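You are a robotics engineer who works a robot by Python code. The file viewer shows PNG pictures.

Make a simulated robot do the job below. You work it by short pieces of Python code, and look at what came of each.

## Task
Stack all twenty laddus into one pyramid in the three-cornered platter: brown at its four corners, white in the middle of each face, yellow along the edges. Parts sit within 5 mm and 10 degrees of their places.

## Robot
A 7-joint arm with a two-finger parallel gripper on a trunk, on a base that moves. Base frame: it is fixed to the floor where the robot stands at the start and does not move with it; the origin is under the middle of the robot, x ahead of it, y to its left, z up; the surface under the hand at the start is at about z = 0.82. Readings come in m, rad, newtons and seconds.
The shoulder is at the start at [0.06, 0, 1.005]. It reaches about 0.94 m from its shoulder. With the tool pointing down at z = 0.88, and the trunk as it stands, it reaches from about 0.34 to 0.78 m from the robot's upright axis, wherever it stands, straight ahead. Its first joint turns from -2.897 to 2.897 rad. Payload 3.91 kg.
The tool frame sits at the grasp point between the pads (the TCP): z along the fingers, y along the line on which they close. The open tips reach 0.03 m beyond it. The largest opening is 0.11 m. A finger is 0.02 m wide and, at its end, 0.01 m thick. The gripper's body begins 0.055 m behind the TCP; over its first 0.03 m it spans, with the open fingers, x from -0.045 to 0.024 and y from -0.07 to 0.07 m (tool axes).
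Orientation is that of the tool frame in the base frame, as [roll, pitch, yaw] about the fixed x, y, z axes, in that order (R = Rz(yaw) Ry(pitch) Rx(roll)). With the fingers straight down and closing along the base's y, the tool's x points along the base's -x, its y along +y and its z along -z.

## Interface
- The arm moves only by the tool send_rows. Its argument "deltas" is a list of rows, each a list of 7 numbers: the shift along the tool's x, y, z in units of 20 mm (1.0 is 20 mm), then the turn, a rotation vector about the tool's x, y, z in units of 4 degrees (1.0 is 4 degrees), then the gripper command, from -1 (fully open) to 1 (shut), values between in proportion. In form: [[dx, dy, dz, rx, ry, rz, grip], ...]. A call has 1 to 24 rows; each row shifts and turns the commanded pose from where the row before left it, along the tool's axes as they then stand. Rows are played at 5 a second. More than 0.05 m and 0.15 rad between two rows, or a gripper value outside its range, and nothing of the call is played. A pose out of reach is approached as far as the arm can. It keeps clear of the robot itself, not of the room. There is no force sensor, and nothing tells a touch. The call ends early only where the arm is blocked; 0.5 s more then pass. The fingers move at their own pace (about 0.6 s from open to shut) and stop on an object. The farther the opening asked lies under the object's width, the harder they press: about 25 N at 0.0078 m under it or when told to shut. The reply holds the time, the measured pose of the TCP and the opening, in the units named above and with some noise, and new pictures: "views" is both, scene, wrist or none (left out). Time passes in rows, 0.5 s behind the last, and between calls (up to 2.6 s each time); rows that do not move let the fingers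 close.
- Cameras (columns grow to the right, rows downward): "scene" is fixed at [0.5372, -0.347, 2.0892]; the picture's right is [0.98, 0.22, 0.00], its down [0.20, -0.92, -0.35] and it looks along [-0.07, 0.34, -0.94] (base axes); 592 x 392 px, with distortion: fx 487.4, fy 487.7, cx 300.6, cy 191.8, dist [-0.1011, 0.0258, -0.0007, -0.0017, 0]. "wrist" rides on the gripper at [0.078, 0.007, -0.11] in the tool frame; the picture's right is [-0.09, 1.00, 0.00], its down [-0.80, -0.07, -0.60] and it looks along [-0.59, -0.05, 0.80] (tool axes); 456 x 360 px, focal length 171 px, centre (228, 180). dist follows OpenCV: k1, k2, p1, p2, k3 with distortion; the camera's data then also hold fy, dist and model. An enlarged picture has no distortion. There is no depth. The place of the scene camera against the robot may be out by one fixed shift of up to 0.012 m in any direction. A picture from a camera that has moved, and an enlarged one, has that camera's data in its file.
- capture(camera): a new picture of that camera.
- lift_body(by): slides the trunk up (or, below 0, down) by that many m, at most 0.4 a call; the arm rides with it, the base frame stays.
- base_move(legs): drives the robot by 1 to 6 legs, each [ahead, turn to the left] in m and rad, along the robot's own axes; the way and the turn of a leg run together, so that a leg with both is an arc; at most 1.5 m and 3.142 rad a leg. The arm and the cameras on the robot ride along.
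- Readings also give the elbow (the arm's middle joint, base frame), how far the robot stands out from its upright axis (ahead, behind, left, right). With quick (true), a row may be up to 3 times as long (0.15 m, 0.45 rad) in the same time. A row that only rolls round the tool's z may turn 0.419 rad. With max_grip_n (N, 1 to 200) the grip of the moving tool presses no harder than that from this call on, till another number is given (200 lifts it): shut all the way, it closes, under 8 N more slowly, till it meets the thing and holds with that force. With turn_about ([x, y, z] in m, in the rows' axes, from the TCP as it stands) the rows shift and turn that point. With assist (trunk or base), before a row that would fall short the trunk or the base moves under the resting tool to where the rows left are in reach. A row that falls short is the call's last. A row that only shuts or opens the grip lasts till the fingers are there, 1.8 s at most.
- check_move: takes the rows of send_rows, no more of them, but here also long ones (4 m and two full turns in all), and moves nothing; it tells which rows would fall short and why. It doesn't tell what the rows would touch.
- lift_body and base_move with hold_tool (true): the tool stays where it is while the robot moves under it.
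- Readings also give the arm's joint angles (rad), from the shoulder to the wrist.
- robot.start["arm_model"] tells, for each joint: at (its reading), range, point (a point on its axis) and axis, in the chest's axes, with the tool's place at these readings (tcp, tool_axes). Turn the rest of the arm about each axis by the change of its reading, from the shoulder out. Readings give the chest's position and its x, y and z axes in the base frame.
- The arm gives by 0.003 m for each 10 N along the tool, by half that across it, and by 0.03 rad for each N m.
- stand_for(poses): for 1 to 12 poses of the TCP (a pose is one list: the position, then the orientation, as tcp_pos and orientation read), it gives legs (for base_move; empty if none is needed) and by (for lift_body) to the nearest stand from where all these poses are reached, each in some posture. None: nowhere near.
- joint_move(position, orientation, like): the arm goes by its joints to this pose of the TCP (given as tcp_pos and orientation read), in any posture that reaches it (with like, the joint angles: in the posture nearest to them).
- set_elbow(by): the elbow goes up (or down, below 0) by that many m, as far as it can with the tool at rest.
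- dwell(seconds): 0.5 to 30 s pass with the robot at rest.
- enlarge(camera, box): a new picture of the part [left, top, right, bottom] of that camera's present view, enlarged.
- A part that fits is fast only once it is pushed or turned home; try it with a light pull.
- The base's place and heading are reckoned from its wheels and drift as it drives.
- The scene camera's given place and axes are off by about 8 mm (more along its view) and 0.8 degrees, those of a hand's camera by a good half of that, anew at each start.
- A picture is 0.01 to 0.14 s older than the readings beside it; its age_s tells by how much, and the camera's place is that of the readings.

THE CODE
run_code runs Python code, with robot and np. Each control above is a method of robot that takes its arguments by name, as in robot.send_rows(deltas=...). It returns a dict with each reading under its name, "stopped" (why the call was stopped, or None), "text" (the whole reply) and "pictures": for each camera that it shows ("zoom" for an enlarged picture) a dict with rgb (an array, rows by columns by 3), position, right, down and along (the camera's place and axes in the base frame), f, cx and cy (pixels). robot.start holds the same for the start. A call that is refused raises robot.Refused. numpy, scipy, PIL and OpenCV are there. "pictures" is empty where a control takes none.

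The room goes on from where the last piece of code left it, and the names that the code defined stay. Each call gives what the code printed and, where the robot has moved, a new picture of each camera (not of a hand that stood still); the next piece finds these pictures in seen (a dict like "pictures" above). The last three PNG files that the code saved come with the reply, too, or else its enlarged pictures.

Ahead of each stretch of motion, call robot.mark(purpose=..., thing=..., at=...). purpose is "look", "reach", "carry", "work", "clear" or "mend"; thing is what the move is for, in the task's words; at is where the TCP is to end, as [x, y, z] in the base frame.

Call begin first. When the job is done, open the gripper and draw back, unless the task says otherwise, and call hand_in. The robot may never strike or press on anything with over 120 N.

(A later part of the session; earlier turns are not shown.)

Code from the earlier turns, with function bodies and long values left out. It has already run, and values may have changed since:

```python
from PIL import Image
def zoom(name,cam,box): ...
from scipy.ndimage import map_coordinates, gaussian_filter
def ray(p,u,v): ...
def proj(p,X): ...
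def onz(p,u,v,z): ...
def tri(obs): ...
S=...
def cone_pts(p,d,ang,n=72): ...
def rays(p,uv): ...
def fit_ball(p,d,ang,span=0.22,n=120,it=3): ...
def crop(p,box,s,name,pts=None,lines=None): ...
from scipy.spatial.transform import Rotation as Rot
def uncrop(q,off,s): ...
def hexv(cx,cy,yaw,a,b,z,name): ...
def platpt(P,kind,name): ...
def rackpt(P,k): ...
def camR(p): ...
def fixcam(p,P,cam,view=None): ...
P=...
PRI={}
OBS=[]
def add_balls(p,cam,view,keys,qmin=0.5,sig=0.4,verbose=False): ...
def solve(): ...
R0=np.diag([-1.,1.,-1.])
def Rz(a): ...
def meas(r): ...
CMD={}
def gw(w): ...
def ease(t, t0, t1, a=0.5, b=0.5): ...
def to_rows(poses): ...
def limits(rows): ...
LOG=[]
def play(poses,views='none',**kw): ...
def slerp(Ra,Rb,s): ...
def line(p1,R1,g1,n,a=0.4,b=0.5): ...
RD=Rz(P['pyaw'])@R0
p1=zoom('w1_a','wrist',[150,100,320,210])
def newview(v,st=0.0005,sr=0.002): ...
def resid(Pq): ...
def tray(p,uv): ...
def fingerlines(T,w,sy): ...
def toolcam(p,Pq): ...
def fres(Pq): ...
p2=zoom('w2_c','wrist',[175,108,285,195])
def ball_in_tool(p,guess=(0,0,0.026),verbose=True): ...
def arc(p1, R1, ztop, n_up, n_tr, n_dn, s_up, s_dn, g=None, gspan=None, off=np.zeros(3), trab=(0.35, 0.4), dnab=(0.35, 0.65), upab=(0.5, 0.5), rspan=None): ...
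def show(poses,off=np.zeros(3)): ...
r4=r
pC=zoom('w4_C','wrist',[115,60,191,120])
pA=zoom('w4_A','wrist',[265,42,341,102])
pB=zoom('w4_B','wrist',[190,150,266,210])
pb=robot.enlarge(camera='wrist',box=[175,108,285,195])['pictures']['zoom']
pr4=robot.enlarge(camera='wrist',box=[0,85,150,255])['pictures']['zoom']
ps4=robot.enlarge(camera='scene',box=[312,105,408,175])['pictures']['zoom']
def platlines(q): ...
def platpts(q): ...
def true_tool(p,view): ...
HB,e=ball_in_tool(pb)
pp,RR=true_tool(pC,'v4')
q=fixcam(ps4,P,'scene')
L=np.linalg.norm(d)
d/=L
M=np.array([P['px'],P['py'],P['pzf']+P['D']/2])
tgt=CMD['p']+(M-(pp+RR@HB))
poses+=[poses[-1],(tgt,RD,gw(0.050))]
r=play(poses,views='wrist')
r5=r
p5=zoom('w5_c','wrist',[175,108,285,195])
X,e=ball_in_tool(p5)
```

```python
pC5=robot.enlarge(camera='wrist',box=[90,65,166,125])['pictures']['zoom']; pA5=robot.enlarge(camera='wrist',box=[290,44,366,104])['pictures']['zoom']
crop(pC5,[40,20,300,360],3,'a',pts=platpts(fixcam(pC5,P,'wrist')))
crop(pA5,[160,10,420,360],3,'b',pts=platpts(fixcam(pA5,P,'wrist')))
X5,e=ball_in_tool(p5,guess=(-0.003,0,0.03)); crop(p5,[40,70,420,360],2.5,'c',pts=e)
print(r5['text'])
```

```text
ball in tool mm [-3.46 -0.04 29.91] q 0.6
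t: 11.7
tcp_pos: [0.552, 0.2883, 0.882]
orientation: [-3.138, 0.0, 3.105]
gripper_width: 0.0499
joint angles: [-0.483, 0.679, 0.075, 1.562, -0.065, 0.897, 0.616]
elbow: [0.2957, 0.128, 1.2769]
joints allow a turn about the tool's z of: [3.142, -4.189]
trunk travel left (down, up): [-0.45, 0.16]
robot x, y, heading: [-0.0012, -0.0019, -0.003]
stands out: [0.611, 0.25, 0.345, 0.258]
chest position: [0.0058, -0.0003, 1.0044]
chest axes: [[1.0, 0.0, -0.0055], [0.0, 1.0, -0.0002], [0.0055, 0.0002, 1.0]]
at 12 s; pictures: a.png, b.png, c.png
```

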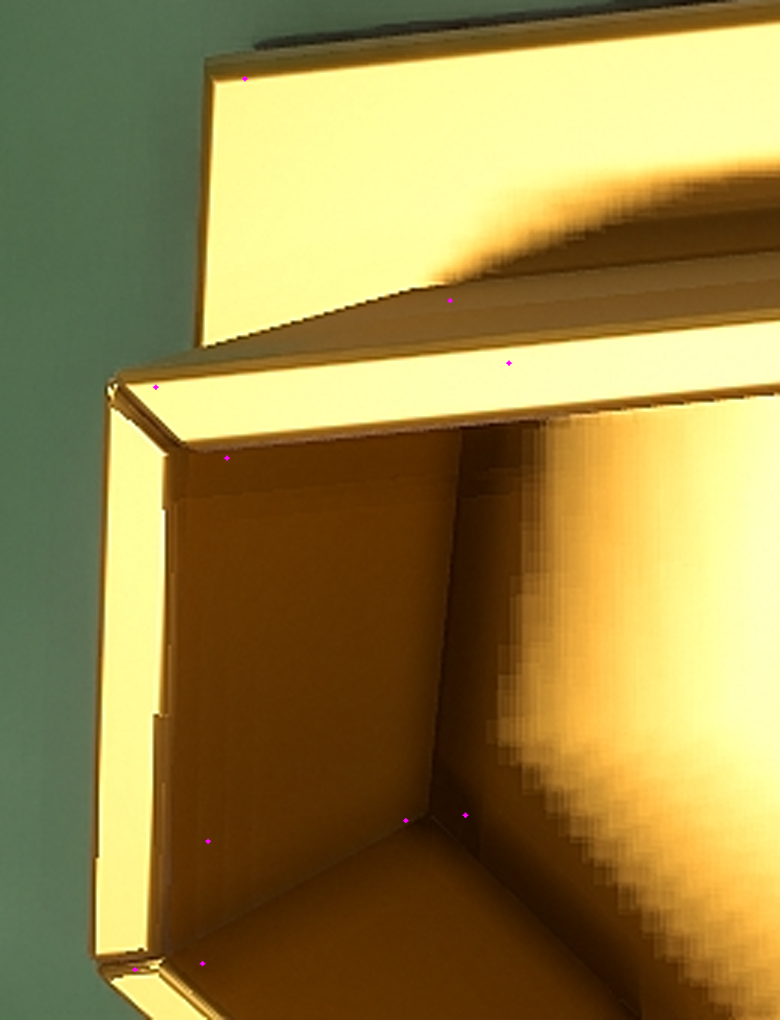

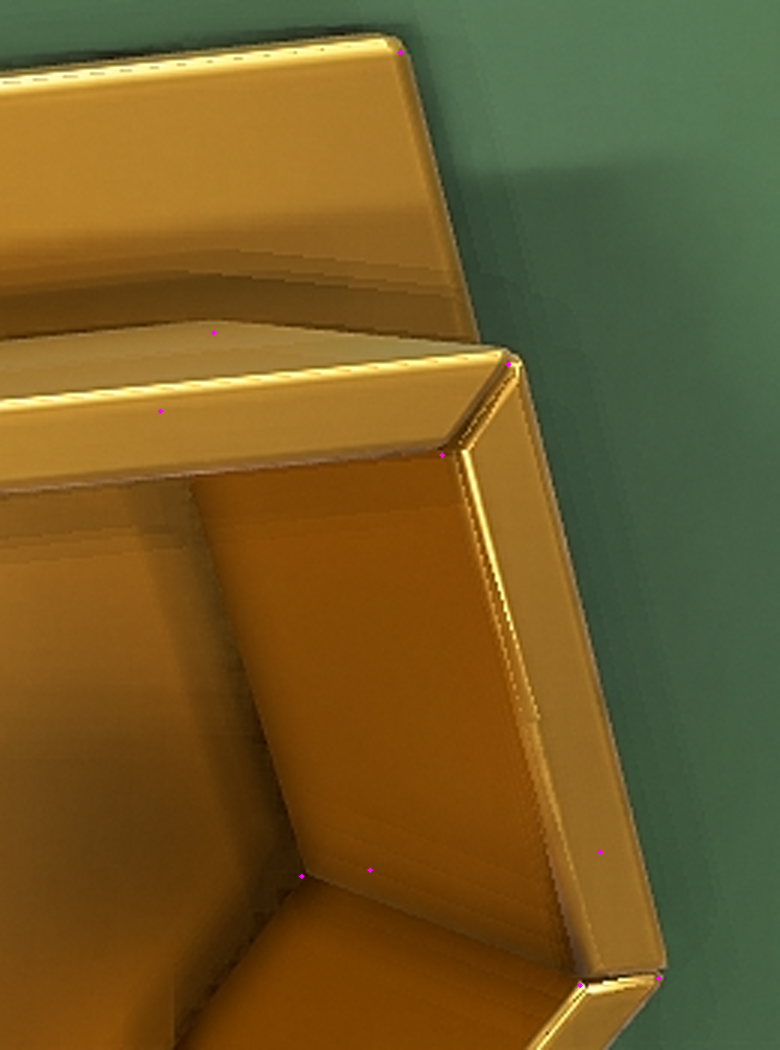

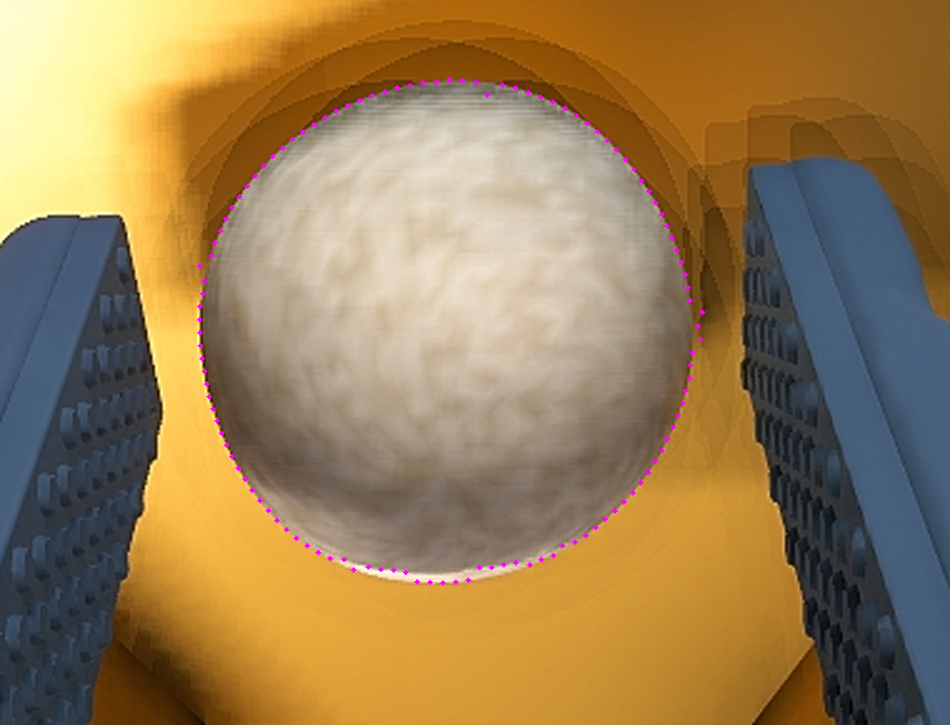

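```python
newview('v5',0.0008,0.003)
for p,off,pts in ((pC5,(40,20),{('fl','C2'):(207,68),('of','C2'):(418,288),('ot','C2'):(109,378),('it','C2'):(178,454),('if','C1'):(428,815),('it','C1'):(161,959),('ot','C1'):(91,969)}),
 (pA5,(160,10),{('fl','A1'):(399,36),('of','A1'):(210,319),('ot','A1'):(516,347),('it','A1'):(448,452),('if','A2'):(307,875),('it','A2'):(579,979),('ot','A2'):(668,973)})):
    for k,q in pts.items(): OBS.append(('plat',p,'wrist','v5',k,np.array(uncrop(q,off,3)),1.0))
rr=solve()
for p,v,i in ((p1,'v1',0),(p2,'v2',1),(pC,'v4',3),(pC5,'v5',4)):
    pp,RR=true_tool(p,v); print(v,'true-cmd',((pp-LOG[i][0])*1e3).round(1),(Rot.from_matrix(RR@LOG[i][1].T).as_rotvec()*1e3).round(1),'true-meas',((pp-meas(LOG[i][2])[0])*1e3).round(1))
X5,e=ball_in_tool(p5,guess=(-0.003,0,0.03)); print(pp+RR@X5, P['px'],P['py'],P['pzf']+P['D']/2)
```

```text
rms 0.63 px=0.5560(0.8) py=0.2882(0.7) pyaw=-0.0302(2.0) pa=0.0585(0.1) pb=0.0980(0.2) pt=0.0027(0.1) pzt=0.8558(1.2) pzf=0.8331(1.3) fa=0.0700(0.2) fb=0.1094(0.3) rx=0.6003(0.9) ry=-0.0541(0.6) rz=0.8540(1.3) ryaw=-0.0307(1.9) rp=0.0641(0.1) D=0.0421(0.1) st0=0.0002(2.6) sr0=0.0059(1.6) wt0=0.0005(0.3) wr0=0.0020(1.9) st1=0.0075(2.2) sr1=0.0018(1.9) wt1=0.0033(0.4) wr1=-0.0001(1.9) st2=0.0164(2.7) sr2=-0.0156(1.9) wt2=0.0079(1.1) wr2=-0.0068(1.6) fx=0.0099(0.1) fdz=-0.0000(0.3) fdy=0.0003(0.2) dw0=0.0000(0.3) dw1=0.0004(0.3)
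v1 true-cmd [-0.2 -0.3  1.1] [-2.4 -3.5  3.4] true-meas [ 1.2 -1.7  0.1]
v2 true-cmd [-1.2 -1.   1.6] [-1.2 -1.6  3.4] true-meas [ 1.2 -1.6  0. ]
v4 true-cmd [-0.7  0.8  0.4] [-4.   3.2  4.6] true-meas [ 1.5 -0.8 -0.6]
v5 true-cmd [-0.1  0.8  1. ] [-1.9 -1.   4.1] true-meas [1.4 0.2 0.2]
ball in tool mm [-3.35 -0.03 29.72] q 0.57
[0.55679939 0.28828828 0.85248238] 0.5559701427051281 0.2881656590040737 0.8541209594153389
at 12 s; pictures: none, as the robot has not moved
```

```python
D=P['D']; ZB=0.8525; SP=0.0426; HZ=np.sqrt(D**2-SP**2/3); print(D,HZ)
def PW(u,v,z):
    c,s=np.cos(P['pyaw']),np.sin(P['pyaw']); return np.array([P['px']+c*u-s*v,P['py']+s*u+c*v,z])
h=SP*np.sqrt(3)/2
SPOT={'M':(0,0,0),'R1':(-h,-SP/2,0),'R2':(-h,SP/2,0),'R3':(0,SP,0),'R4':(h,SP/2,0),'R5':(h,-SP/2,0),'R6':(0,-SP,0),
'A':(-h,1.5*SP,0),'B':(2*h,0,0),'C':(-h,-1.5*SP,0),
'W1':(-2*h/3,0,1),'W2':(h/3,SP/2,1),'W3':(h/3,-SP/2,1),'YA':(-2*h/3,SP,1),'YB':(4*h/3,0,1),'YC':(-2*h/3,-SP,1),
'TA':(-h/3,SP/2,2),'TB':(2*h/3,0,2),'TC':(-h/3,-SP/2,2),'TOP':(0,0,3)}
def spot(n): u,v,l=SPOT[n]; return PW(u,v,ZB+l*HZ)
COL={k:'yellow' for k in S}
for k in [(1,0),(2,1),(2,2),(0,4)]: COL[k]='brown'
for k in [(3,2),(0,3),(1,3),(3,3)]: COL[k]='white'
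RACK=set(S)-{(0,3)}; PLACED={'M':spot('M')}
OFF_R=np.array([-0.0007,-0.0005,0.0013]); OFF_P=np.array([-0.0004,0.0008,0.0008])   # true minus commanded
def Rtool(psi,tilt=0.): return Rz(P['pyaw']+np.radians(psi))@R0@Rot.from_rotvec([np.radians(tilt),0,0]).as_matrix()
def boxes(w):
    B=[]
    for s in (1,-1):
        for (x,y0,y1,z0,z1) in ((0.010,0,0.010,0.008,0.030),(0.011,0,0.018,-0.030,0.010),(0.016,0,0.026,-0.055,-0.028)):
            ys=sorted([s*(w/2+y0),s*(w/2+y1)]); B.append((np.array([-x,ys[0],z0]),np.array([x,ys[1],z1])))
    B.append((np.array([-0.045,-0.07,-0.085]),np.array([0.024,0.07,-0.055]))); return B
def wallpts():
    out=[]; N=('A1','A2','C1','C2'); order=['A1','A2','B1','B2','C1','C2','A1']
    for kind in ('it','ot'):
        V=[platpt(P,kind,n) for n in order]
        for a,b in zip(V[:-1],V[1:]): out+=list(np.linspace(a,b,int(np.linalg.norm(b-a)/0.001)))
    return np.array(out)
WP=wallpts()
def clear(p,R,w,held=None,skip=()):
    C=np.array([rackpt(P,k) for k in RACK if k not in skip]+[X for n,X in PLACED.items() if n not in skip])
    c=(C-p)@R; wp=(WP-p)@R; fb=fw=9; zl=9
    for lo,hi in boxes(w):
        fb=min(fb,np.linalg.norm(np.maximum(0,np.maximum(lo-c,c-hi)),axis=1).min()-D/2)
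        q=np.maximum(lo-wp,wp-hi); fw=min(fw,(np.linalg.norm(np.maximum(0,q),axis=1)+np.minimum(0,q.max(1))).min())
        zl=min(zl,min((p+R@np.array([x,y,z]))[2] for x in (lo[0],hi[0]) for y in (lo[1],hi[1]) for z in (lo[2],hi[2])))
    out=[fb,fw,zl-P['pzf']]
    if held is not None:
        X=p+R@held; out+=[np.linalg.norm(C-X,axis=1).min()-D,np.linalg.norm(WP-X,axis=1).min()-D/2]
    return out
def audit(poses,held=None,skip=(),off=np.zeros(3)):
    rows=[]; prev=(CMD['p'],CMD['R'],CMD['g'])
    for q,R,g in poses:
        w=0.041 if g>0.5 else 0.055*(1-g)
        rows.append(np.min([clear(prev[0]+(q-prev[0])*s+off,slerp(prev[1],R,s),w,held,skip) for s in (0.33,0.67,1)],0)); prev=(q,R,g)
    a=np.minimum(np.array(rows)*1e3,99)
    for n,l in zip(('fing-ball','fing-wall','fing-floor','held-ball','held-wall'),a.T): print('%10s'%n,' '.join('%4.0f'%x if abs(x)>=10 else '%4.1f'%x for x in l))
    print('rows',len(poses),'limits',np.round(limits(to_rows(poses)),3))
OVER=0.003; GOPEN=gw(0.050)
def plan_pick(k,psi,ztop=None,over=None,**kw):
    over=OVER if over is None else over
    tgt=rackpt(P,k)+[0,0,0.03-over]-OFF_R; R1=Rtool(psi)
    dist=np.linalg.norm((tgt-CMD['p'])[:2]); ang=np.linalg.norm(Rot.from_matrix(R1@CMD['R'].T).as_rotvec())
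    ztop=ztop or max(CMD['p'][2]+0.055,max(X[2] for X in PLACED.values())+0.085)
    n_tr=max(7,int(np.ceil(dist/0.047/0.625)),int(np.ceil(ang/0.14/0.7)))
    n_dn=5 if ztop-tgt[2]<0.09 else (7 if ztop-tgt[2]<0.14 else 8)
    poses=arc(tgt,R1,ztop,4,n_tr,n_dn,2,n_dn-3,g=GOPEN,**kw)
    return poses+[poses[-1],(tgt,R1,1.0)]
poses=plan_pick((0,0),0); show(poses); audit(poses[:-1])
```

```text
0.042122137702782475 0.03419582554424105
15 [0.043 0.001]
[[554 554 553 548 539 530 521 514 510 509 509 509 509 509 509]
 [288 288 284 260 220 178 136 100  81  77  77  77  77  77  77]
 [886 909 932 938 938 938 938 938 932 912 892 881 880 880 880]]
 fing-ball  3.4  5.9   20   32   34   52   38   32   31   16  4.6  3.4  3.4  3.4
 fing-wall   24   25   39   50   52   52   52   63   84   87   80   77   77   77
fing-floor   20   31   54   71   74   74   74   74   69   48   29   18   17   17
rows 14 limits [0.043 0.001]
at 12 s; pictures: none, as the robot has not moved
```

```python
HELD={}
def held_est(k,r,save=True):
    p=robot.enlarge(camera='wrist',box=[175,108,285,195])['pictures']['zoom']
    pm,Rm=meas(r); pt=0.5*(pm+[0.0013,-0.001,0])+0.5*(CMD['p']+OFF_R)
    X0=CMD['R'].T@(rackpt(P,k)-pt)
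    X,e=ball_in_tool(p,guess=(X0[0],0,X0[2]),verbose=False)
    c=toolcam(p,P)['position']; d=(X-c)/np.linalg.norm(X-c); Pd=np.eye(3)-np.outer(d,d)
    Wm=Pd/0.0002**2+np.outer(d,d)/0.0015**2; W0=np.diag([1/0.0008**2,0,1/0.0006**2])
    H=np.linalg.solve(Wm+W0,Wm@X+W0@X0); H[1]=0
    print('held: prior',(X0*1e3).round(1),'seen',(X*1e3).round(1),'est',(H*1e3).round(1))
    if save: crop(p,[40,60,420,340],1,'held',pts=None)
    return H
def do_pick(k,poses,first=None):
    robot.mark(purpose='reach',thing=COL[k]+' laddu',at=poses[-1][0].tolist())
    r=play(poses,views='both',max_grip_n=8)
    if r['stopped'] is None and 0.038<r['gripper_width']<0.044:
        RACK.discard(k); HELD.update(k=k,H=held_est(k,r))
    else: print('NOT HELD AS EXPECTED')
    return r
def look_platter(save='plat',names=None):
    p=robot.enlarge(camera='scene',box=[312,100,410,175])['pictures']['zoom']; q=fixcam(p,P,'scene'); pts=[]; out={}
    for n in (names or PLACED):
        X=spot(n); d=X-q['position']; L=np.linalg.norm(d)
        d,ang,ql,e=fit_ball(q,d/L,np.arcsin(D/2/L),span=0.2)
        Y=q['position']+d*(X[2]-q['position'][2])/d[2]; out[n]=Y
        print(n,'off mm',((Rz(-P['pyaw'])@(Y-X))[:2]*1e3).round(1),'D',round(2e3*L*np.sin(ang),1),'q',round(ql,2),end=' | ')
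        pts.append(proj(q,X)[0])
    print()
    pts+=list(proj(q,np.array([platpt(P,'ot',n) for n in ('A1','A2','B1','B2','C1','C2')])))
    crop(p,[80,0,510,393],2,save,pts=pts); return out
r=do_pick((0,0),poses); o=look_platter()
```

```text
t 15.7 n 15 tcp [0.5075 0.0778 0.8806] err mm [-1.3  0.4  0.9] rot mrad [-3.7 -3.9  3.6] w 0.041 stopped None
held: prior [ 0.3  0.1 26.8] seen [-0.4 -0.  28.1] est [ 0.2  0.  27. ]
M off mm [0.2 1.3] D 41.6 q 0.91 |
at 16 s; pictures: scene, wrist, held.png, plat.png
```

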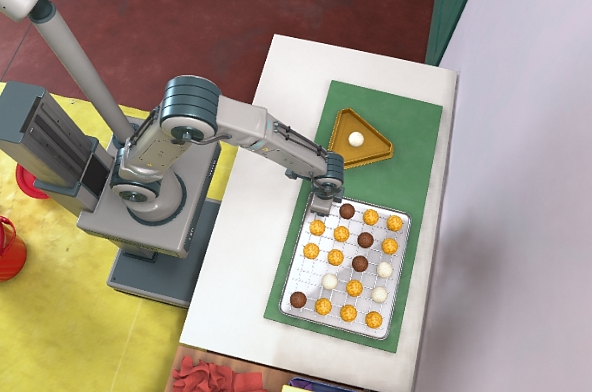

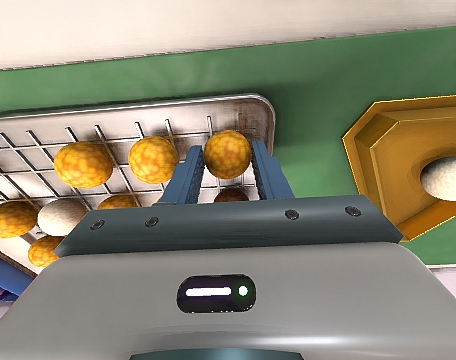

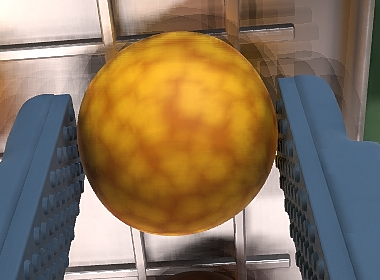

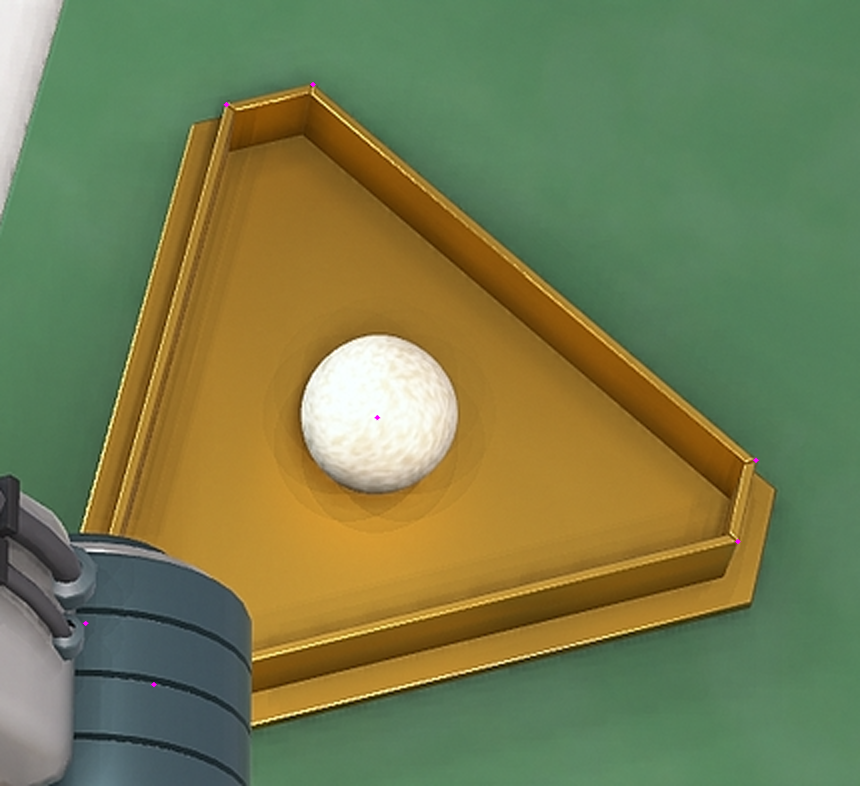

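```python
ZB=0.8538; PLACED['M']=spot('M')+[0.0005,0.0005,0]
def plan_place(n,psi,tilt=0.,hgt=0.0005,duv=(0,0),ztop=None,stop=None,n_dn=7,s_dn=3):
    H=HELD['H']; X=spot(n)+Rz(P['pyaw'])@np.array([duv[0],duv[1],0])+[0,0,hgt]-OFF_P; R1=Rtool(psi,tilt)
    if stop: X=X+[0,0,stop]
    p0=CMD['p']+CMD['R']@H; dist=np.linalg.norm((X-p0)[:2])
    ztop=ztop or max(ZB+0.062,max(Y[2] for Y in PLACED.values())+0.056,X[2]+0.03)
    n_tr=max(7,int(np.ceil(dist/0.046/0.625))); n_up=4 if ztop-p0[2]<0.085 else (6 if ztop-p0[2]<0.13 else 7)
    poses=arc(X,R1,ztop,n_up,n_tr,n_dn,2,s_dn,off=H,dnab=(0.3,0.7))
    if not stop: poses+=[poses[-1],(poses[-1][0],R1,GOPEN)]
    return poses
def wrist_check(n,name='rel'):
    p=robot.enlarge(camera='wrist',box=[110,60,346,220])['pictures']['zoom']; Image.fromarray(p['rgb']).save(name+'.png')
    p=robot.enlarge(camera='wrist',box=[175,100,285,190])['pictures']['zoom']
    g=CMD['R'].T@(spot(n)-CMD['p']-OFF_P); X,e=ball_in_tool(p,guess=g,verbose=False)
    c=toolcam(p,P)['position']; d=(X-c)/np.linalg.norm(X-c); X=X-0.0013*d
    print('after release: in tool',(X*1e3).round(1),'spot in tool',(g*1e3).round(1),'held was',(HELD['H']*1e3).round(1))
def do_place(n,poses,done=True):
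    robot.mark(purpose='carry',thing=COL[HELD['k']]+' laddu',at=poses[-1][0].tolist())
    r=play(poses,views='both')
    if done and r['stopped'] is None: PLACED[n]=spot(n); wrist_check(n)
    return r
poses=plan_place('R1',0,duv=(0.0004,0)); show(poses,HELD['H']); audit(poses,HELD['H'],off=OFF_P)
```

```text
15 [0.043 0.   ]
[[509 509 509 511 513 515 518 519 519 519 519 519 519 519 519]
 [ 77  77  83 112 154 198 239 263 267 267 267 267 267 267 267]
 [858 884 910 916 916 916 913 899 882 867 858 854 853 853 853]]
 fing-ball   12   15   31   54   61   69   45   30   16  7.9  5.8  5.7  5.7  5.7  5.9
 fing-wall   81   84   92   79   59   58   55   43   27   15   12   12   12   12   12
fing-floor   19   32   58   77   81   81   78   64   46   32   23   19   18   18   18
 held-ball   22   23   33   46   60   75   45   22  9.4  3.1  1.1  0.8  0.8  0.8  0.8
 held-wall   97   97   99   82   52   40   40   28   13  4.1  1.1  0.9  0.9  1.0  1.0
rows 15 limits [0.043 0.   ]
at 16 s; pictures: none, as the robot has not moved
```

```python
r=do_place('R1',poses)
```

```text
t 19.1 n 15 tcp [0.5175 0.2667 0.8813] err mm [-2.  -0.5  0.8] rot mrad [-1.6 -1.   2.6] w 0.0502 stopped None
after release: in tool [ 2.9 -0.2 22.6] spot in tool [ 0.6  0.  27.5] held was [ 0.2  0.  27. ]
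at 19 s; pictures: scene, wrist, rel.png
```

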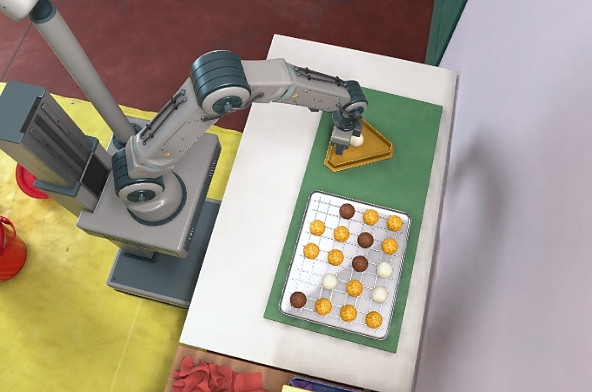

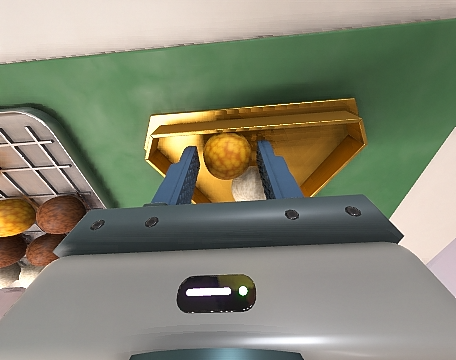

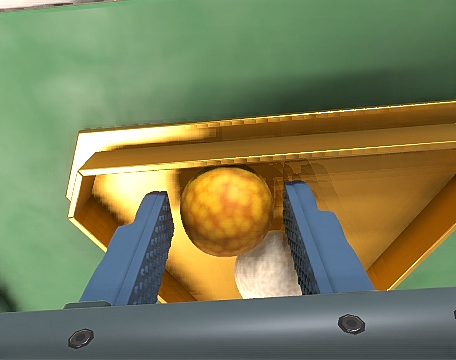

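```python
p=robot.enlarge(camera='wrist',box=[175,108,285,195])['pictures']['zoom']
X,e=ball_in_tool(p,guess=(0.0002,0,0.027)); q=toolcam(p,P)
def outline(q,X,n=60):
    d=X-q['position']; L=np.linalg.norm(d); d/=L; a=np.arcsin(D/2/L); return proj(q,q['position']+np.cos(a)*d+np.sin(a)*cone_pts(q,d,0,n))
crop(p,[40,40,420,360],2.5,'c',pts=e,lines=[outline(q,np.array([-0.0004,0,0.0281]))])
```

```text
ball in tool mm [-0.37  0.03 27.65] q 0.29
at 19 s; pictures: c.png
```

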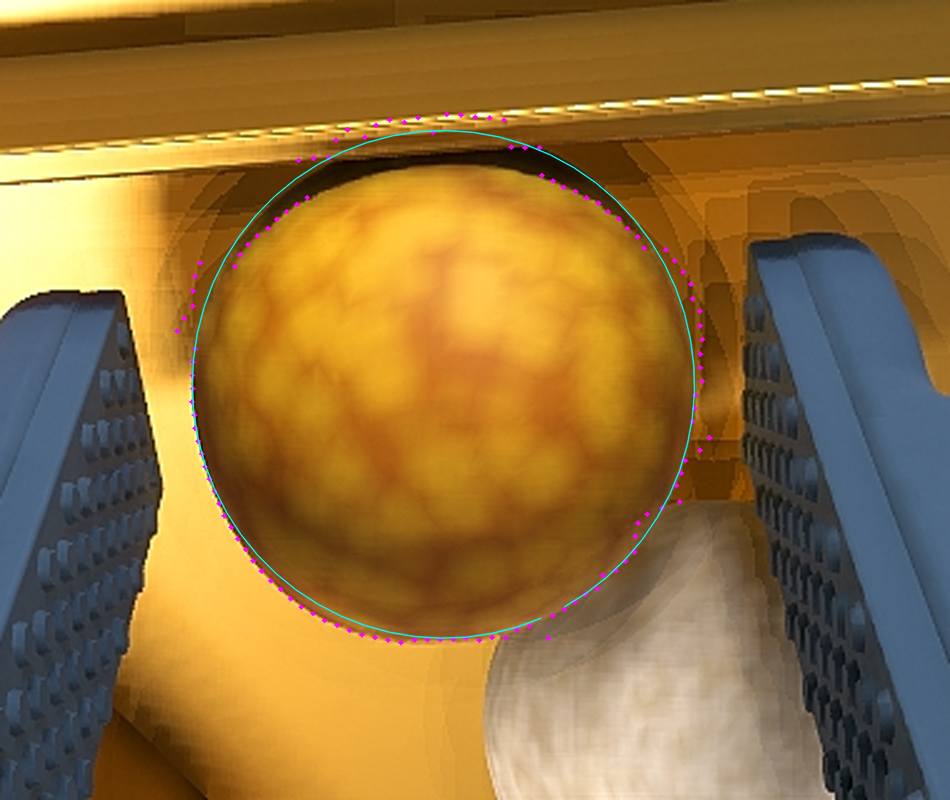

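```python
def wrist_check(n,name='rel'):
    p=robot.enlarge(camera='wrist',box=[140,80,316,219])['pictures']['zoom']; q=toolcam(p,P)
    L=[outline(q,CMD['R'].T@(spot(m)-CMD['p']-OFF_P)) for m in [n]]
    Rt=CMD['R'].T; rim=np.array([platpt(P,'it',m) for m in ('A1','A2','B1','B2','C1','C2','A1')])
    L.append(proj(q,(rim-CMD['p']-OFF_P)@Rt.T))
    crop(p,[0,0,456,360],2,name,pts=np.concatenate([L[0][::2]]),lines=L[1:])
poses=plan_pick((0,1),-60); audit(poses[:-1]); print(robot.check_move(deltas=to_rows(poses))['text'])
r=do_pick((0,1),poses); o=look_platter()
```

```text
fing-ball  3.2  5.1   20   34   34   37   56   66   45   36   35   34   16  4.3  3.1  3.1  3.1
 fing-wall   13   15   34   51   53   53   53   57   79   99   99   99   99   99   99   99   99
fing-floor   19   31   54   72   76   76   76   76   76   76   76   70   49   29   18   17   17
rows 17 limits [0.037 0.136]
every row is in reach
t 23.7 n 18 tcp [0.5052 0.0129 0.8805] err mm [-1.7 -0.5  0.8] rot mrad [ 1.   2.3 -1.2] w 0.0409 stopped None
held: prior [ 0.5  0.1 26.7] seen [-0.   0.1 27. ] est [ 0.2  0.  26.7]
M off mm [0.2 0.6] D 41.6 q 0.82 | R1 off mm [-0.1 -0.6] D 41.8 q 0.63 |
at 24 s; pictures: scene, wrist, held.png, plat.png
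```

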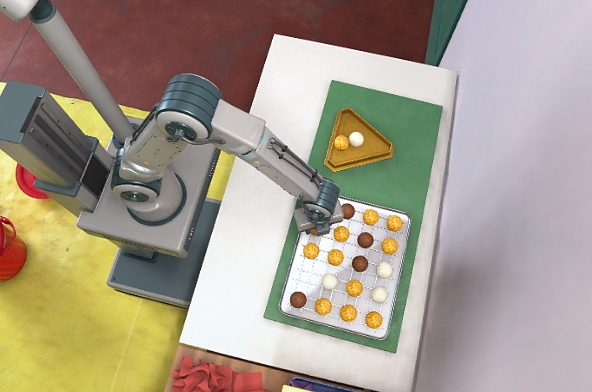

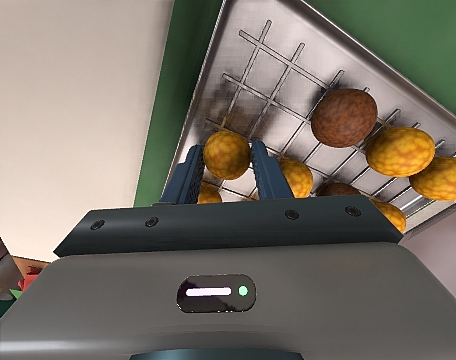

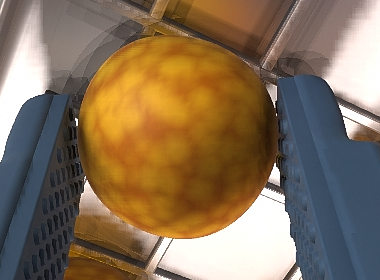

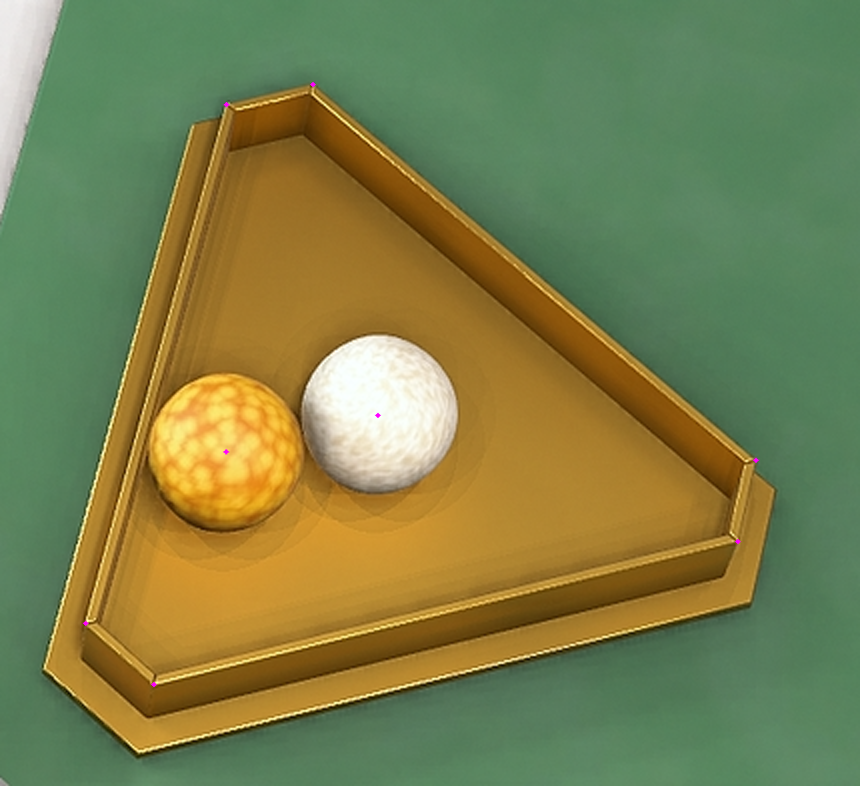

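```python
PLACED.update(o)
poses=plan_place('R6',-60,duv=(0.0002,0.0004)); audit(poses,HELD['H'],off=OFF_P); print(robot.check_move(deltas=to_rows(poses))['text'])
r=do_place('R6',poses)
```

```text
fing-ball   12   14   28   45   42   44   61   68   49   30   15  7.5  5.4  5.3  5.3  5.3  5.5
 fing-wall   99   99   99   99   99   90   68   58   55   42   26   15   12   12   12   12   12
fing-floor   19   32   57   76   80   80   80   80   77   63   46   32   22   19   18   18   18
 held-ball   22   23   33   44   40   39   50   57   37   21  9.0  2.6  0.6  0.3  0.3  0.3  0.3
 held-wall   99   99   99   99   99   82   55   41   37   27   13  3.9  1.0  0.8  0.8  0.8  0.8
rows 17 limits [0.042 0.   ]
every row is in reach
t 27.4 n 17 tcp [0.5532 0.2462 0.8799] err mm [-2.2  1.2 -0.3] rot mrad [ 0.8 -1.4 -2.2] w 0.05 stopped None
at 27 s; pictures: scene, wrist, rel.png
```

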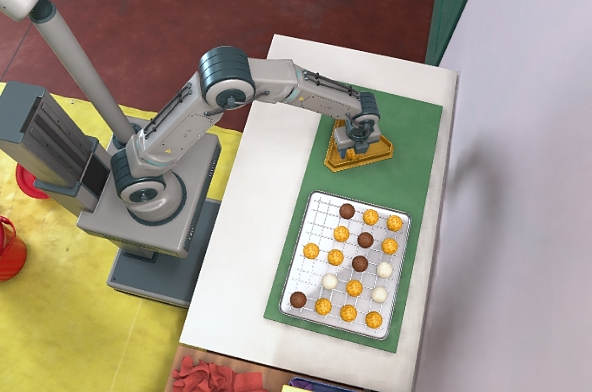

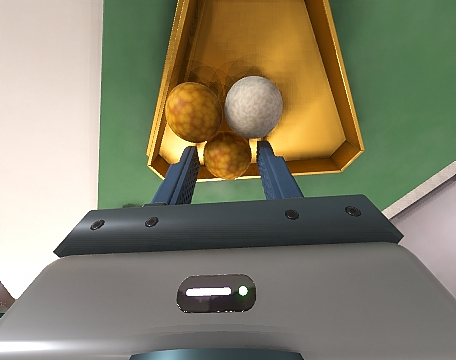

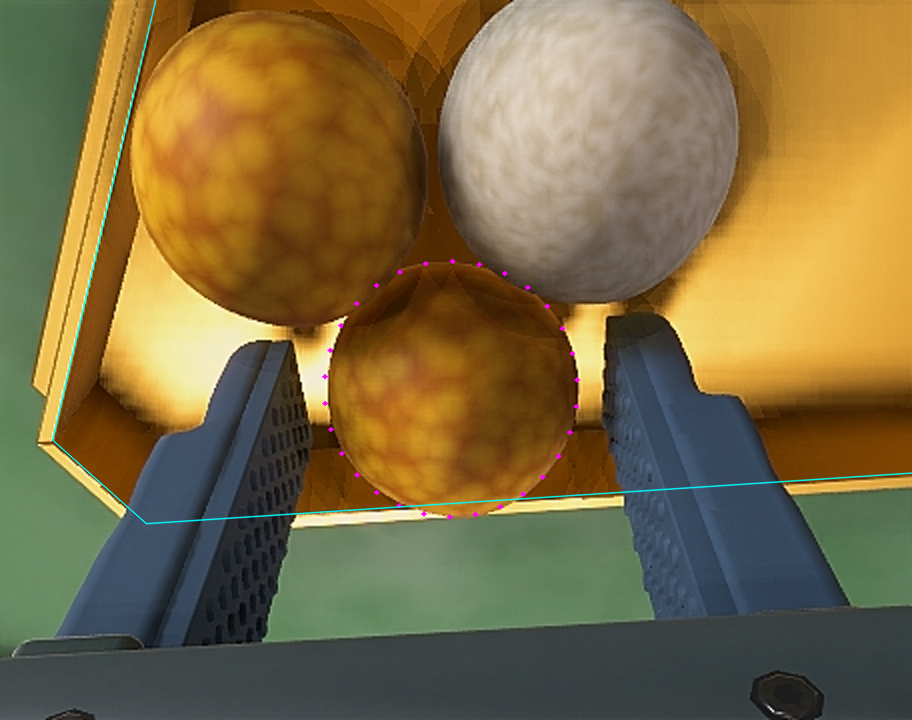

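```python
poses=plan_pick((1,1),0); audit(poses[:-1])
r=do_pick((1,1),poses); o=look_platter(); PLACED.update(o)
poses=plan_place('R5',0,tilt=20,hgt=0.001,duv=(0.0,0.0002)); audit(poses,HELD['H'],off=OFF_P); print(robot.check_move(deltas=to_rows(poses))['text'])
```

```text
fing-ball  3.6  5.4   21   35   37   41   46   35   35   34   34   33   16  4.7  3.4  3.4  3.4
 fing-wall   11   13   33   50   53   53   61   78   99   99   99   99   99   99   99   99   99
fing-floor   19   30   54   72   76   76   76   76   76   76   76   70   49   29   18   17   17
rows 17 limits [0.034 0.136]
t 32.0 n 18 tcp [0.5694 0.0114 0.8806] err mm [-1.5 -0.   0.9] rot mrad [ 3.5 -4.1 -1.4] w 0.0409 stopped None
held: prior [ 0.2  0.2 26.8] seen [-0.9 -0.  28. ] est [-0.2  0.  26.9]
M off mm [0.1 0.5] D 41.6 q 0.78 | R1 off mm [-0.4 -0.4] D 41.9 q 0.58 | R6 off mm [-0.7  0.3] D 40.8 q 0.53 | 
 fing-ball  9.4   13   27   38   37   41   51   37   34   21   10  5.6  5.4  5.4  5.4  5.4  5.8
 fing-wall   99   99   99   99   99   85   59   50   49   44   31   17  7.5  3.7  3.1  3.1  4.6
fing-floor   19   32   57   76   78   76   74   73   68   54   36   22   13  9.0  8.4  8.4  6.8
 held-ball   21   22   31   31   21   23   46   37   28   20  9.3  2.9  0.9  0.5  0.5  0.5  0.5
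 held-wall   99   99   99   99   99   93   64   43   37   27   13  4.1  1.0  0.7  0.7  0.7  0.7
rows 17 limits [0.047 0.055]
every row is in reach
at 32 s; pictures: scene, wrist, held.png, plat.png
```

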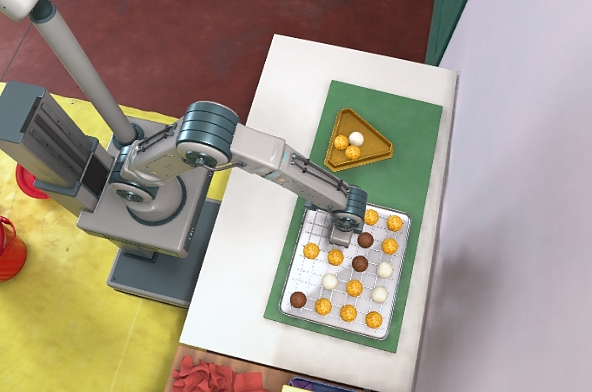

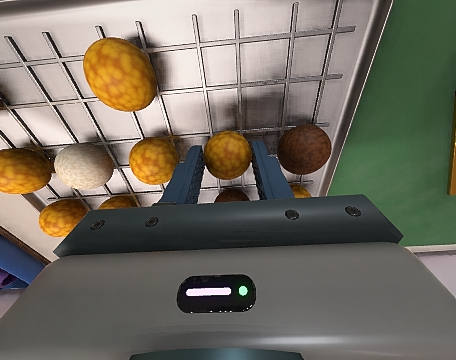

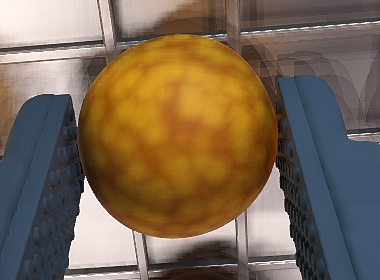

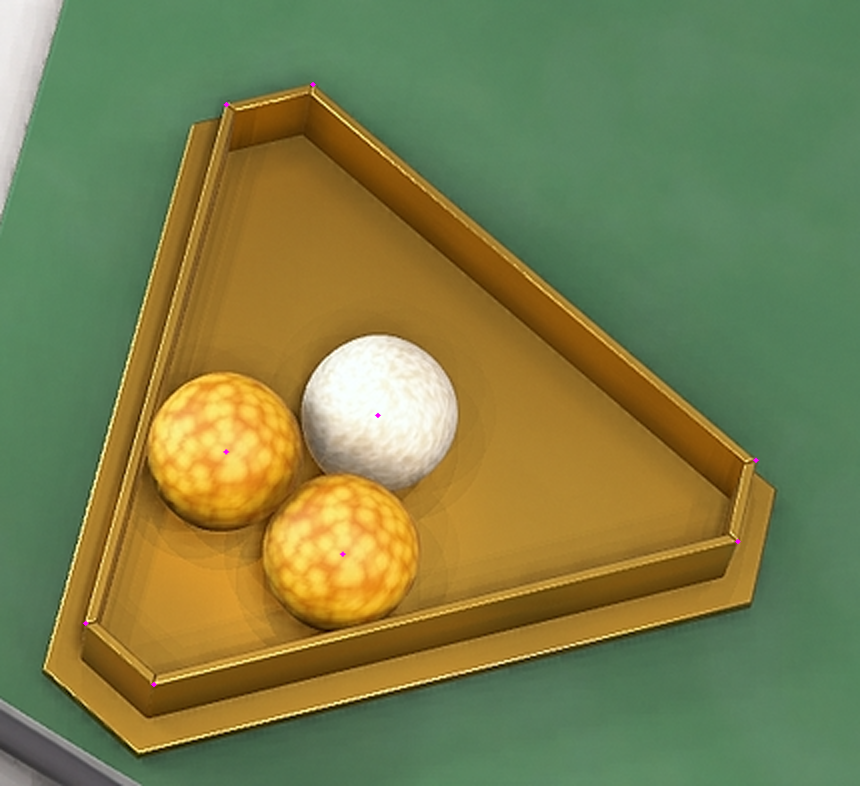

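```python
OFF_P=np.array([-0.0009,0.0006,0.0006])
poses=plan_place('R5',0,tilt=20,hgt=0.001,duv=(0.0,0.0002))
r=do_place('R5',poses); print(r['text'])
```

```text
t 35.7 n 17 tcp [0.5919 0.2745 0.8807] err mm [-1.2 -0.1  1.2] rot mrad [ 1.5 -0.  -1.4] w 0.0498 stopped None
t: 35.7
tcp_pos: [0.5919, 0.2745, 0.8807]
orientation: [-2.794, 0.0, 3.11]
gripper_width: 0.0498
joint angles: [-0.599, 0.86, -0.037, 1.255, -0.276, 1.237, 0.724]
elbow: [0.322, 0.1751, 1.2239]
joints allow a turn about the tool's z of: [2.967, -4.014]
trunk travel left (down, up): [-0.45, 0.16]
robot x, y, heading: [-0.0012, -0.0019, -0.003]
stands out: [0.65, 0.25, 0.41, 0.258]
chest position: [0.0057, -0.0003, 1.0044]
chest axes: [[1.0, 0.0, -0.0053], [0.0, 1.0, -0.0002], [0.0053, 0.0002, 1.0]]
at 36 s; pictures: scene, wrist, rel.png
```

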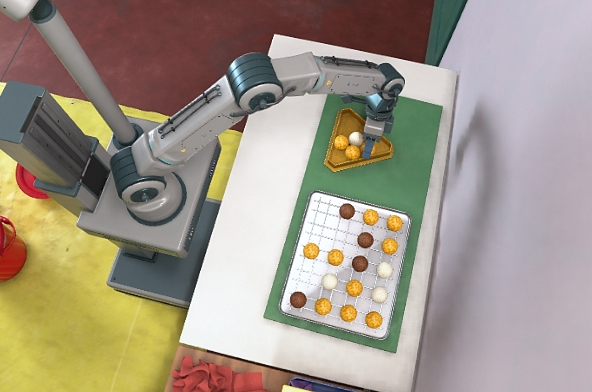

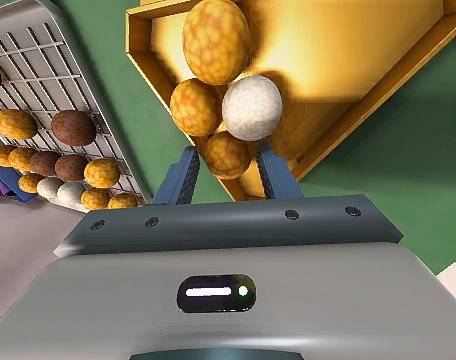

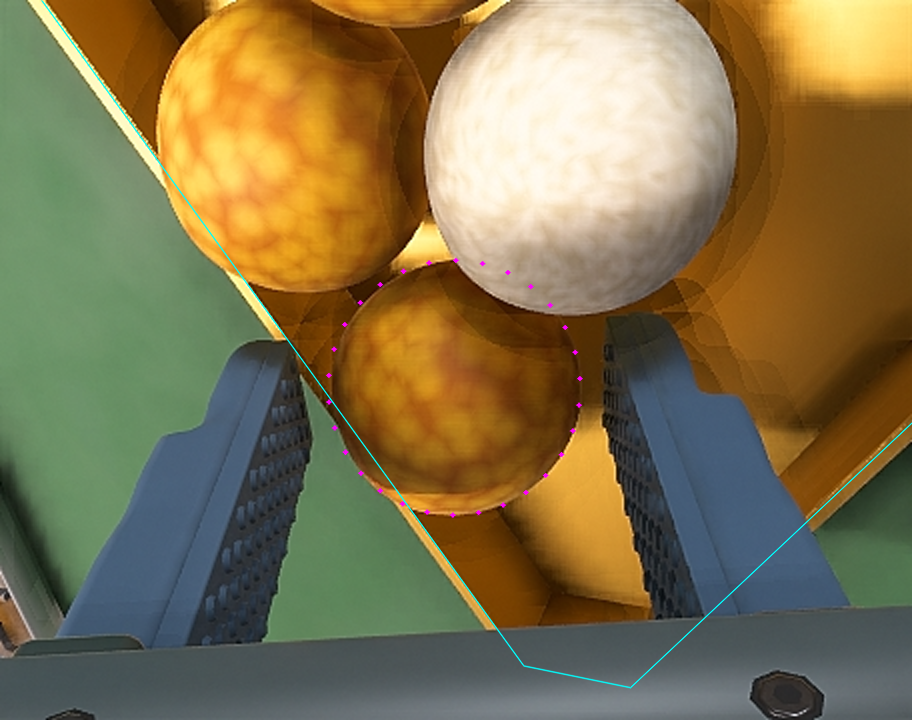

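```python
def plan_pick(k,psi,ztop=None,over=None,**kw):
    over=OVER if over is None else over
    tgt=rackpt(P,k)+[0,0,0.03-over]-OFF_R; R1=Rtool(psi); p0=CMD['p']
    dist=np.linalg.norm((tgt-p0)[:2]); ang=np.linalg.norm(Rot.from_matrix(R1@CMD['R'].T).as_rotvec())
    zt=CMD['R'][:,2]; lean=np.array([zt[0],zt[1],0])/zt[2]; tl=np.linalg.norm(lean)
    ztop=ztop or max(p0[2]+0.055+0.02*tl,max(X[2] for X in PLACED.values())+0.085)
    n_tr=max(7,int(np.ceil((dist+0.03*tl)/0.047/0.625)),int(np.ceil(ang/0.14/0.7)))
    n_dn=5 if ztop-tgt[2]<0.09 else (7 if ztop-tgt[2]<0.14 else 8)
    poses=arc(tgt,R1,ztop,4,n_tr,n_dn,2,n_dn-3,g=GOPEN,**kw)
    if tl>0.01:
        t=np.arange(1,len(poses)+1); a=ease(t,0,4); b=ease(t,2,2+n_tr,0.35,0.4); rise=(ztop-p0[2])*a
        s=0.025*np.tanh((rise/0.025)**1.5)**(1/1.5)
        poses=[(q+lean*s[i]*(1-b[i]),R,g) for i,(q,R,g) in enumerate(poses)]
    return poses+[poses[-1],(tgt,R1,1.0)]
poses=plan_pick((2,0),60); show(poses); audit(poses[:-1],off=OFF_P); print(robot.check_move(deltas=to_rows(poses))['text'])
```

```text
19 [0.029 0.131]
[[593 593 594 595 599 604 610 616 622 628 632 635 637 637 637 637 637 637
  637]
 [277 283 282 274 256 230 202 174 146 119  96  81  74  73  73  73  73  73
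   73]
 [885 911 936 942 942 942 942 942 942 942 942 942 936 914 893 882 880 880
  880]]
 fing-ball  3.8  5.9   19   33   31   29   33   48   52   42   39   40   37   18  4.8  3.2  3.2  3.2
 fing-wall  6.5   17   30   48   55   49   49   54   68   88   99   99   99   99   99   99   99   99
fing-floor  8.7   21   46   65   70   70   71   72   74   75   76   78   74   51   30   19   17   17
rows 18 limits [0.029 0.131]
every row is in reach
at 36 s; pictures: scene, wrist
```

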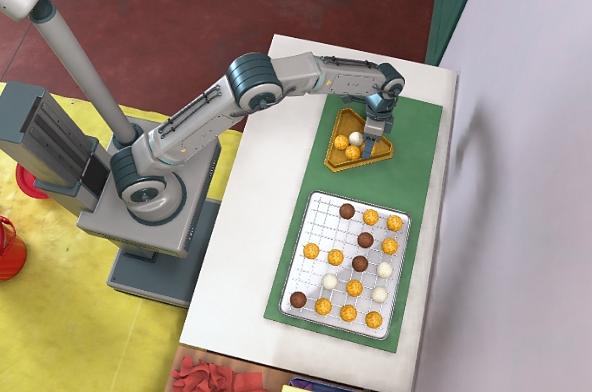

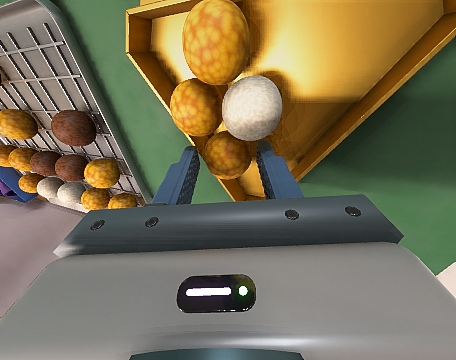

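```python
r=do_pick((2,0),poses); o=look_platter(); PLACED.update(o)
poses=plan_place('R4',60,duv=(0.0,0.0)); audit(poses,HELD['H'],off=OFF_P); print(robot.check_move(deltas=to_rows(poses))['text'])
```

```text
t 40.5 n 19 tcp [0.6363 0.0735 0.8809] err mm [-0.7  0.   1.2] rot mrad [-3.3 -3.4  3.6] w 0.041 stopped None
held: prior [ 0.1  0.7 26.9] seen [ 0.4  0.  26.7] est [ 0.2  0.  26.9]
M off mm [0.2 0.3] D 41.7 q 0.82 | R1 off mm [-0.3 -0.4] D 42.0 q 0.56 | R6 off mm [-0.6  0.4] D 40.7 q 0.47 | R5 off mm [ 0.4 -0. ] D 42.8 q 0.38 | 
 fing-ball   11   14   28   45   56   66   43   38   37   28   16  7.9  5.8  5.7  5.7  5.7  6.0
 fing-wall   99   99   99   99   96   68   58   58   55   43   26   15   11   11   11   11   11
fing-floor   19   31   57   76   80   80   80   80   77   63   46   32   23   19   18   18   18
 held-ball   22   23   33   44   49   66   39   22   20   19  8.8  2.4  0.4  0.2  0.2  0.2  0.2
 held-wall   99   99   99   99   99   70   45   40   42   29   13  3.7  0.7  0.5  0.5  0.6  0.6
rows 17 limits [0.042 0.   ]
every row is in reach
at 41 s; pictures: scene, wrist, held.png, plat.png
```

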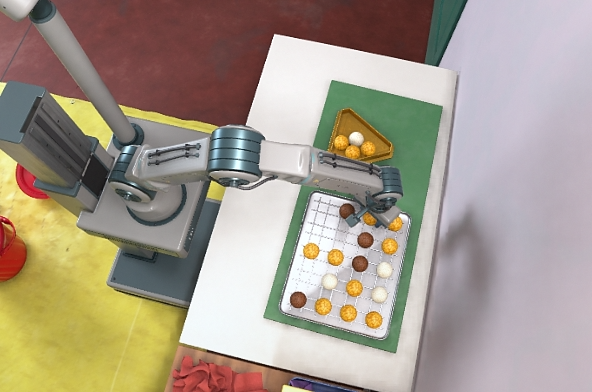

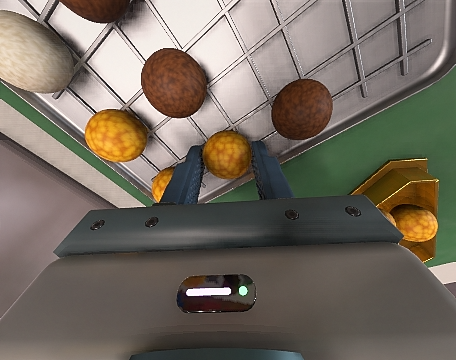

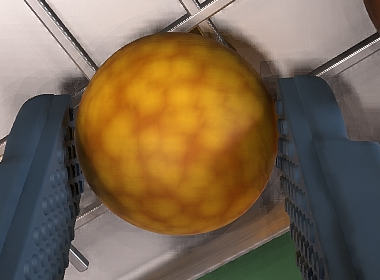

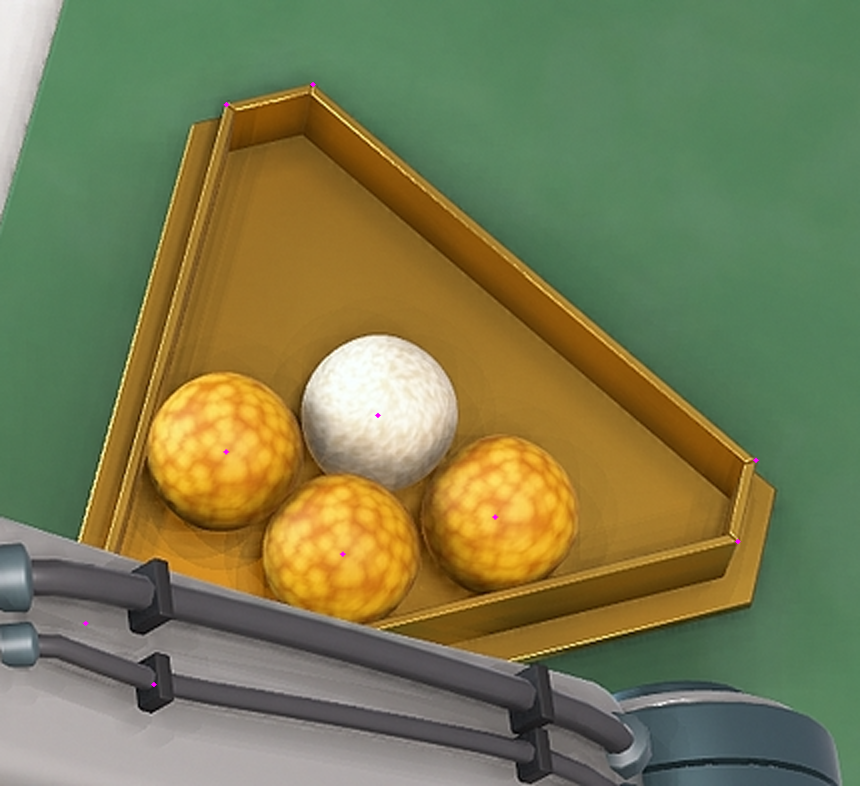

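```python
def fit_fixed(q,X,rng=0.004,mask=None,Dv=0.0418):
    img=q['rgb'].astype(float); img=np.stack([gaussian_filter(img[...,c],0.7) for c in range(3)],-1)
    d=X-q['position']; L=np.linalg.norm(d); d/=L; dirs=cone_pts(q,d,0,120); a=np.arcsin(Dv/2/L); da=1.0/q['f']
    def score(Y):
        dd=Y-q['position']; dd/=np.linalg.norm(dd); v=[]
        for an in (a-da,a+da):
            uv=proj(q,q['position']+np.cos(an)*dd+np.sin(an)*dirs)
            v.append(np.stack([map_coordinates(img[...,c],[uv[:,1],uv[:,0]],order=1,mode='nearest') for c in range(3)],-1))
        return np.sqrt(np.minimum(np.linalg.norm(v[0]-v[1],axis=1),60)).mean()
    best=X
    for r_,st in ((rng,0.0004),(0.0004,0.0001)):
        g=np.arange(-r_,r_+1e-9,st); C=[best+[x,y,0] for x in g for y in g]; sc=[score(Y) for Y in C]; best=C[int(np.argmax(sc))]
    return best,max(sc)
def look_platter(save='plat',names=None):
    p=robot.enlarge(camera='scene',box=[312,100,410,175])['pictures']['zoom']; q=fixcam(p,P,'scene'); pts=[]; out={}; L=[]
    for n in (names or PLACED):
        X=spot(n); Y,sc=fit_fixed(q,X); out[n]=Y
        print(n,((Rz(-P['pyaw'])@(Y-X))[:2]*1e3).round(1),'s',round(sc,1),end=' | ')
        pts.append(proj(q,X)[0]); pts+=list(outline(q,Y,16))
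    print()
    pts+=list(proj(q,np.array([platpt(P,'ot',n) for n in ('A1','A2','B1','B2','C1','C2')])))
    crop(p,[80,0,510,393],2,save,pts=pts); return out
o=look_platter()
```

```text
M [0.2 0.4] s 7.0 | R1 [-0.3 -0.5] s 6.5 | R6 [-0.3 -0.2] s 5.8 | R5 [-0.4  0.7] s 5.5 |
at 41 s; pictures: plat.png
```

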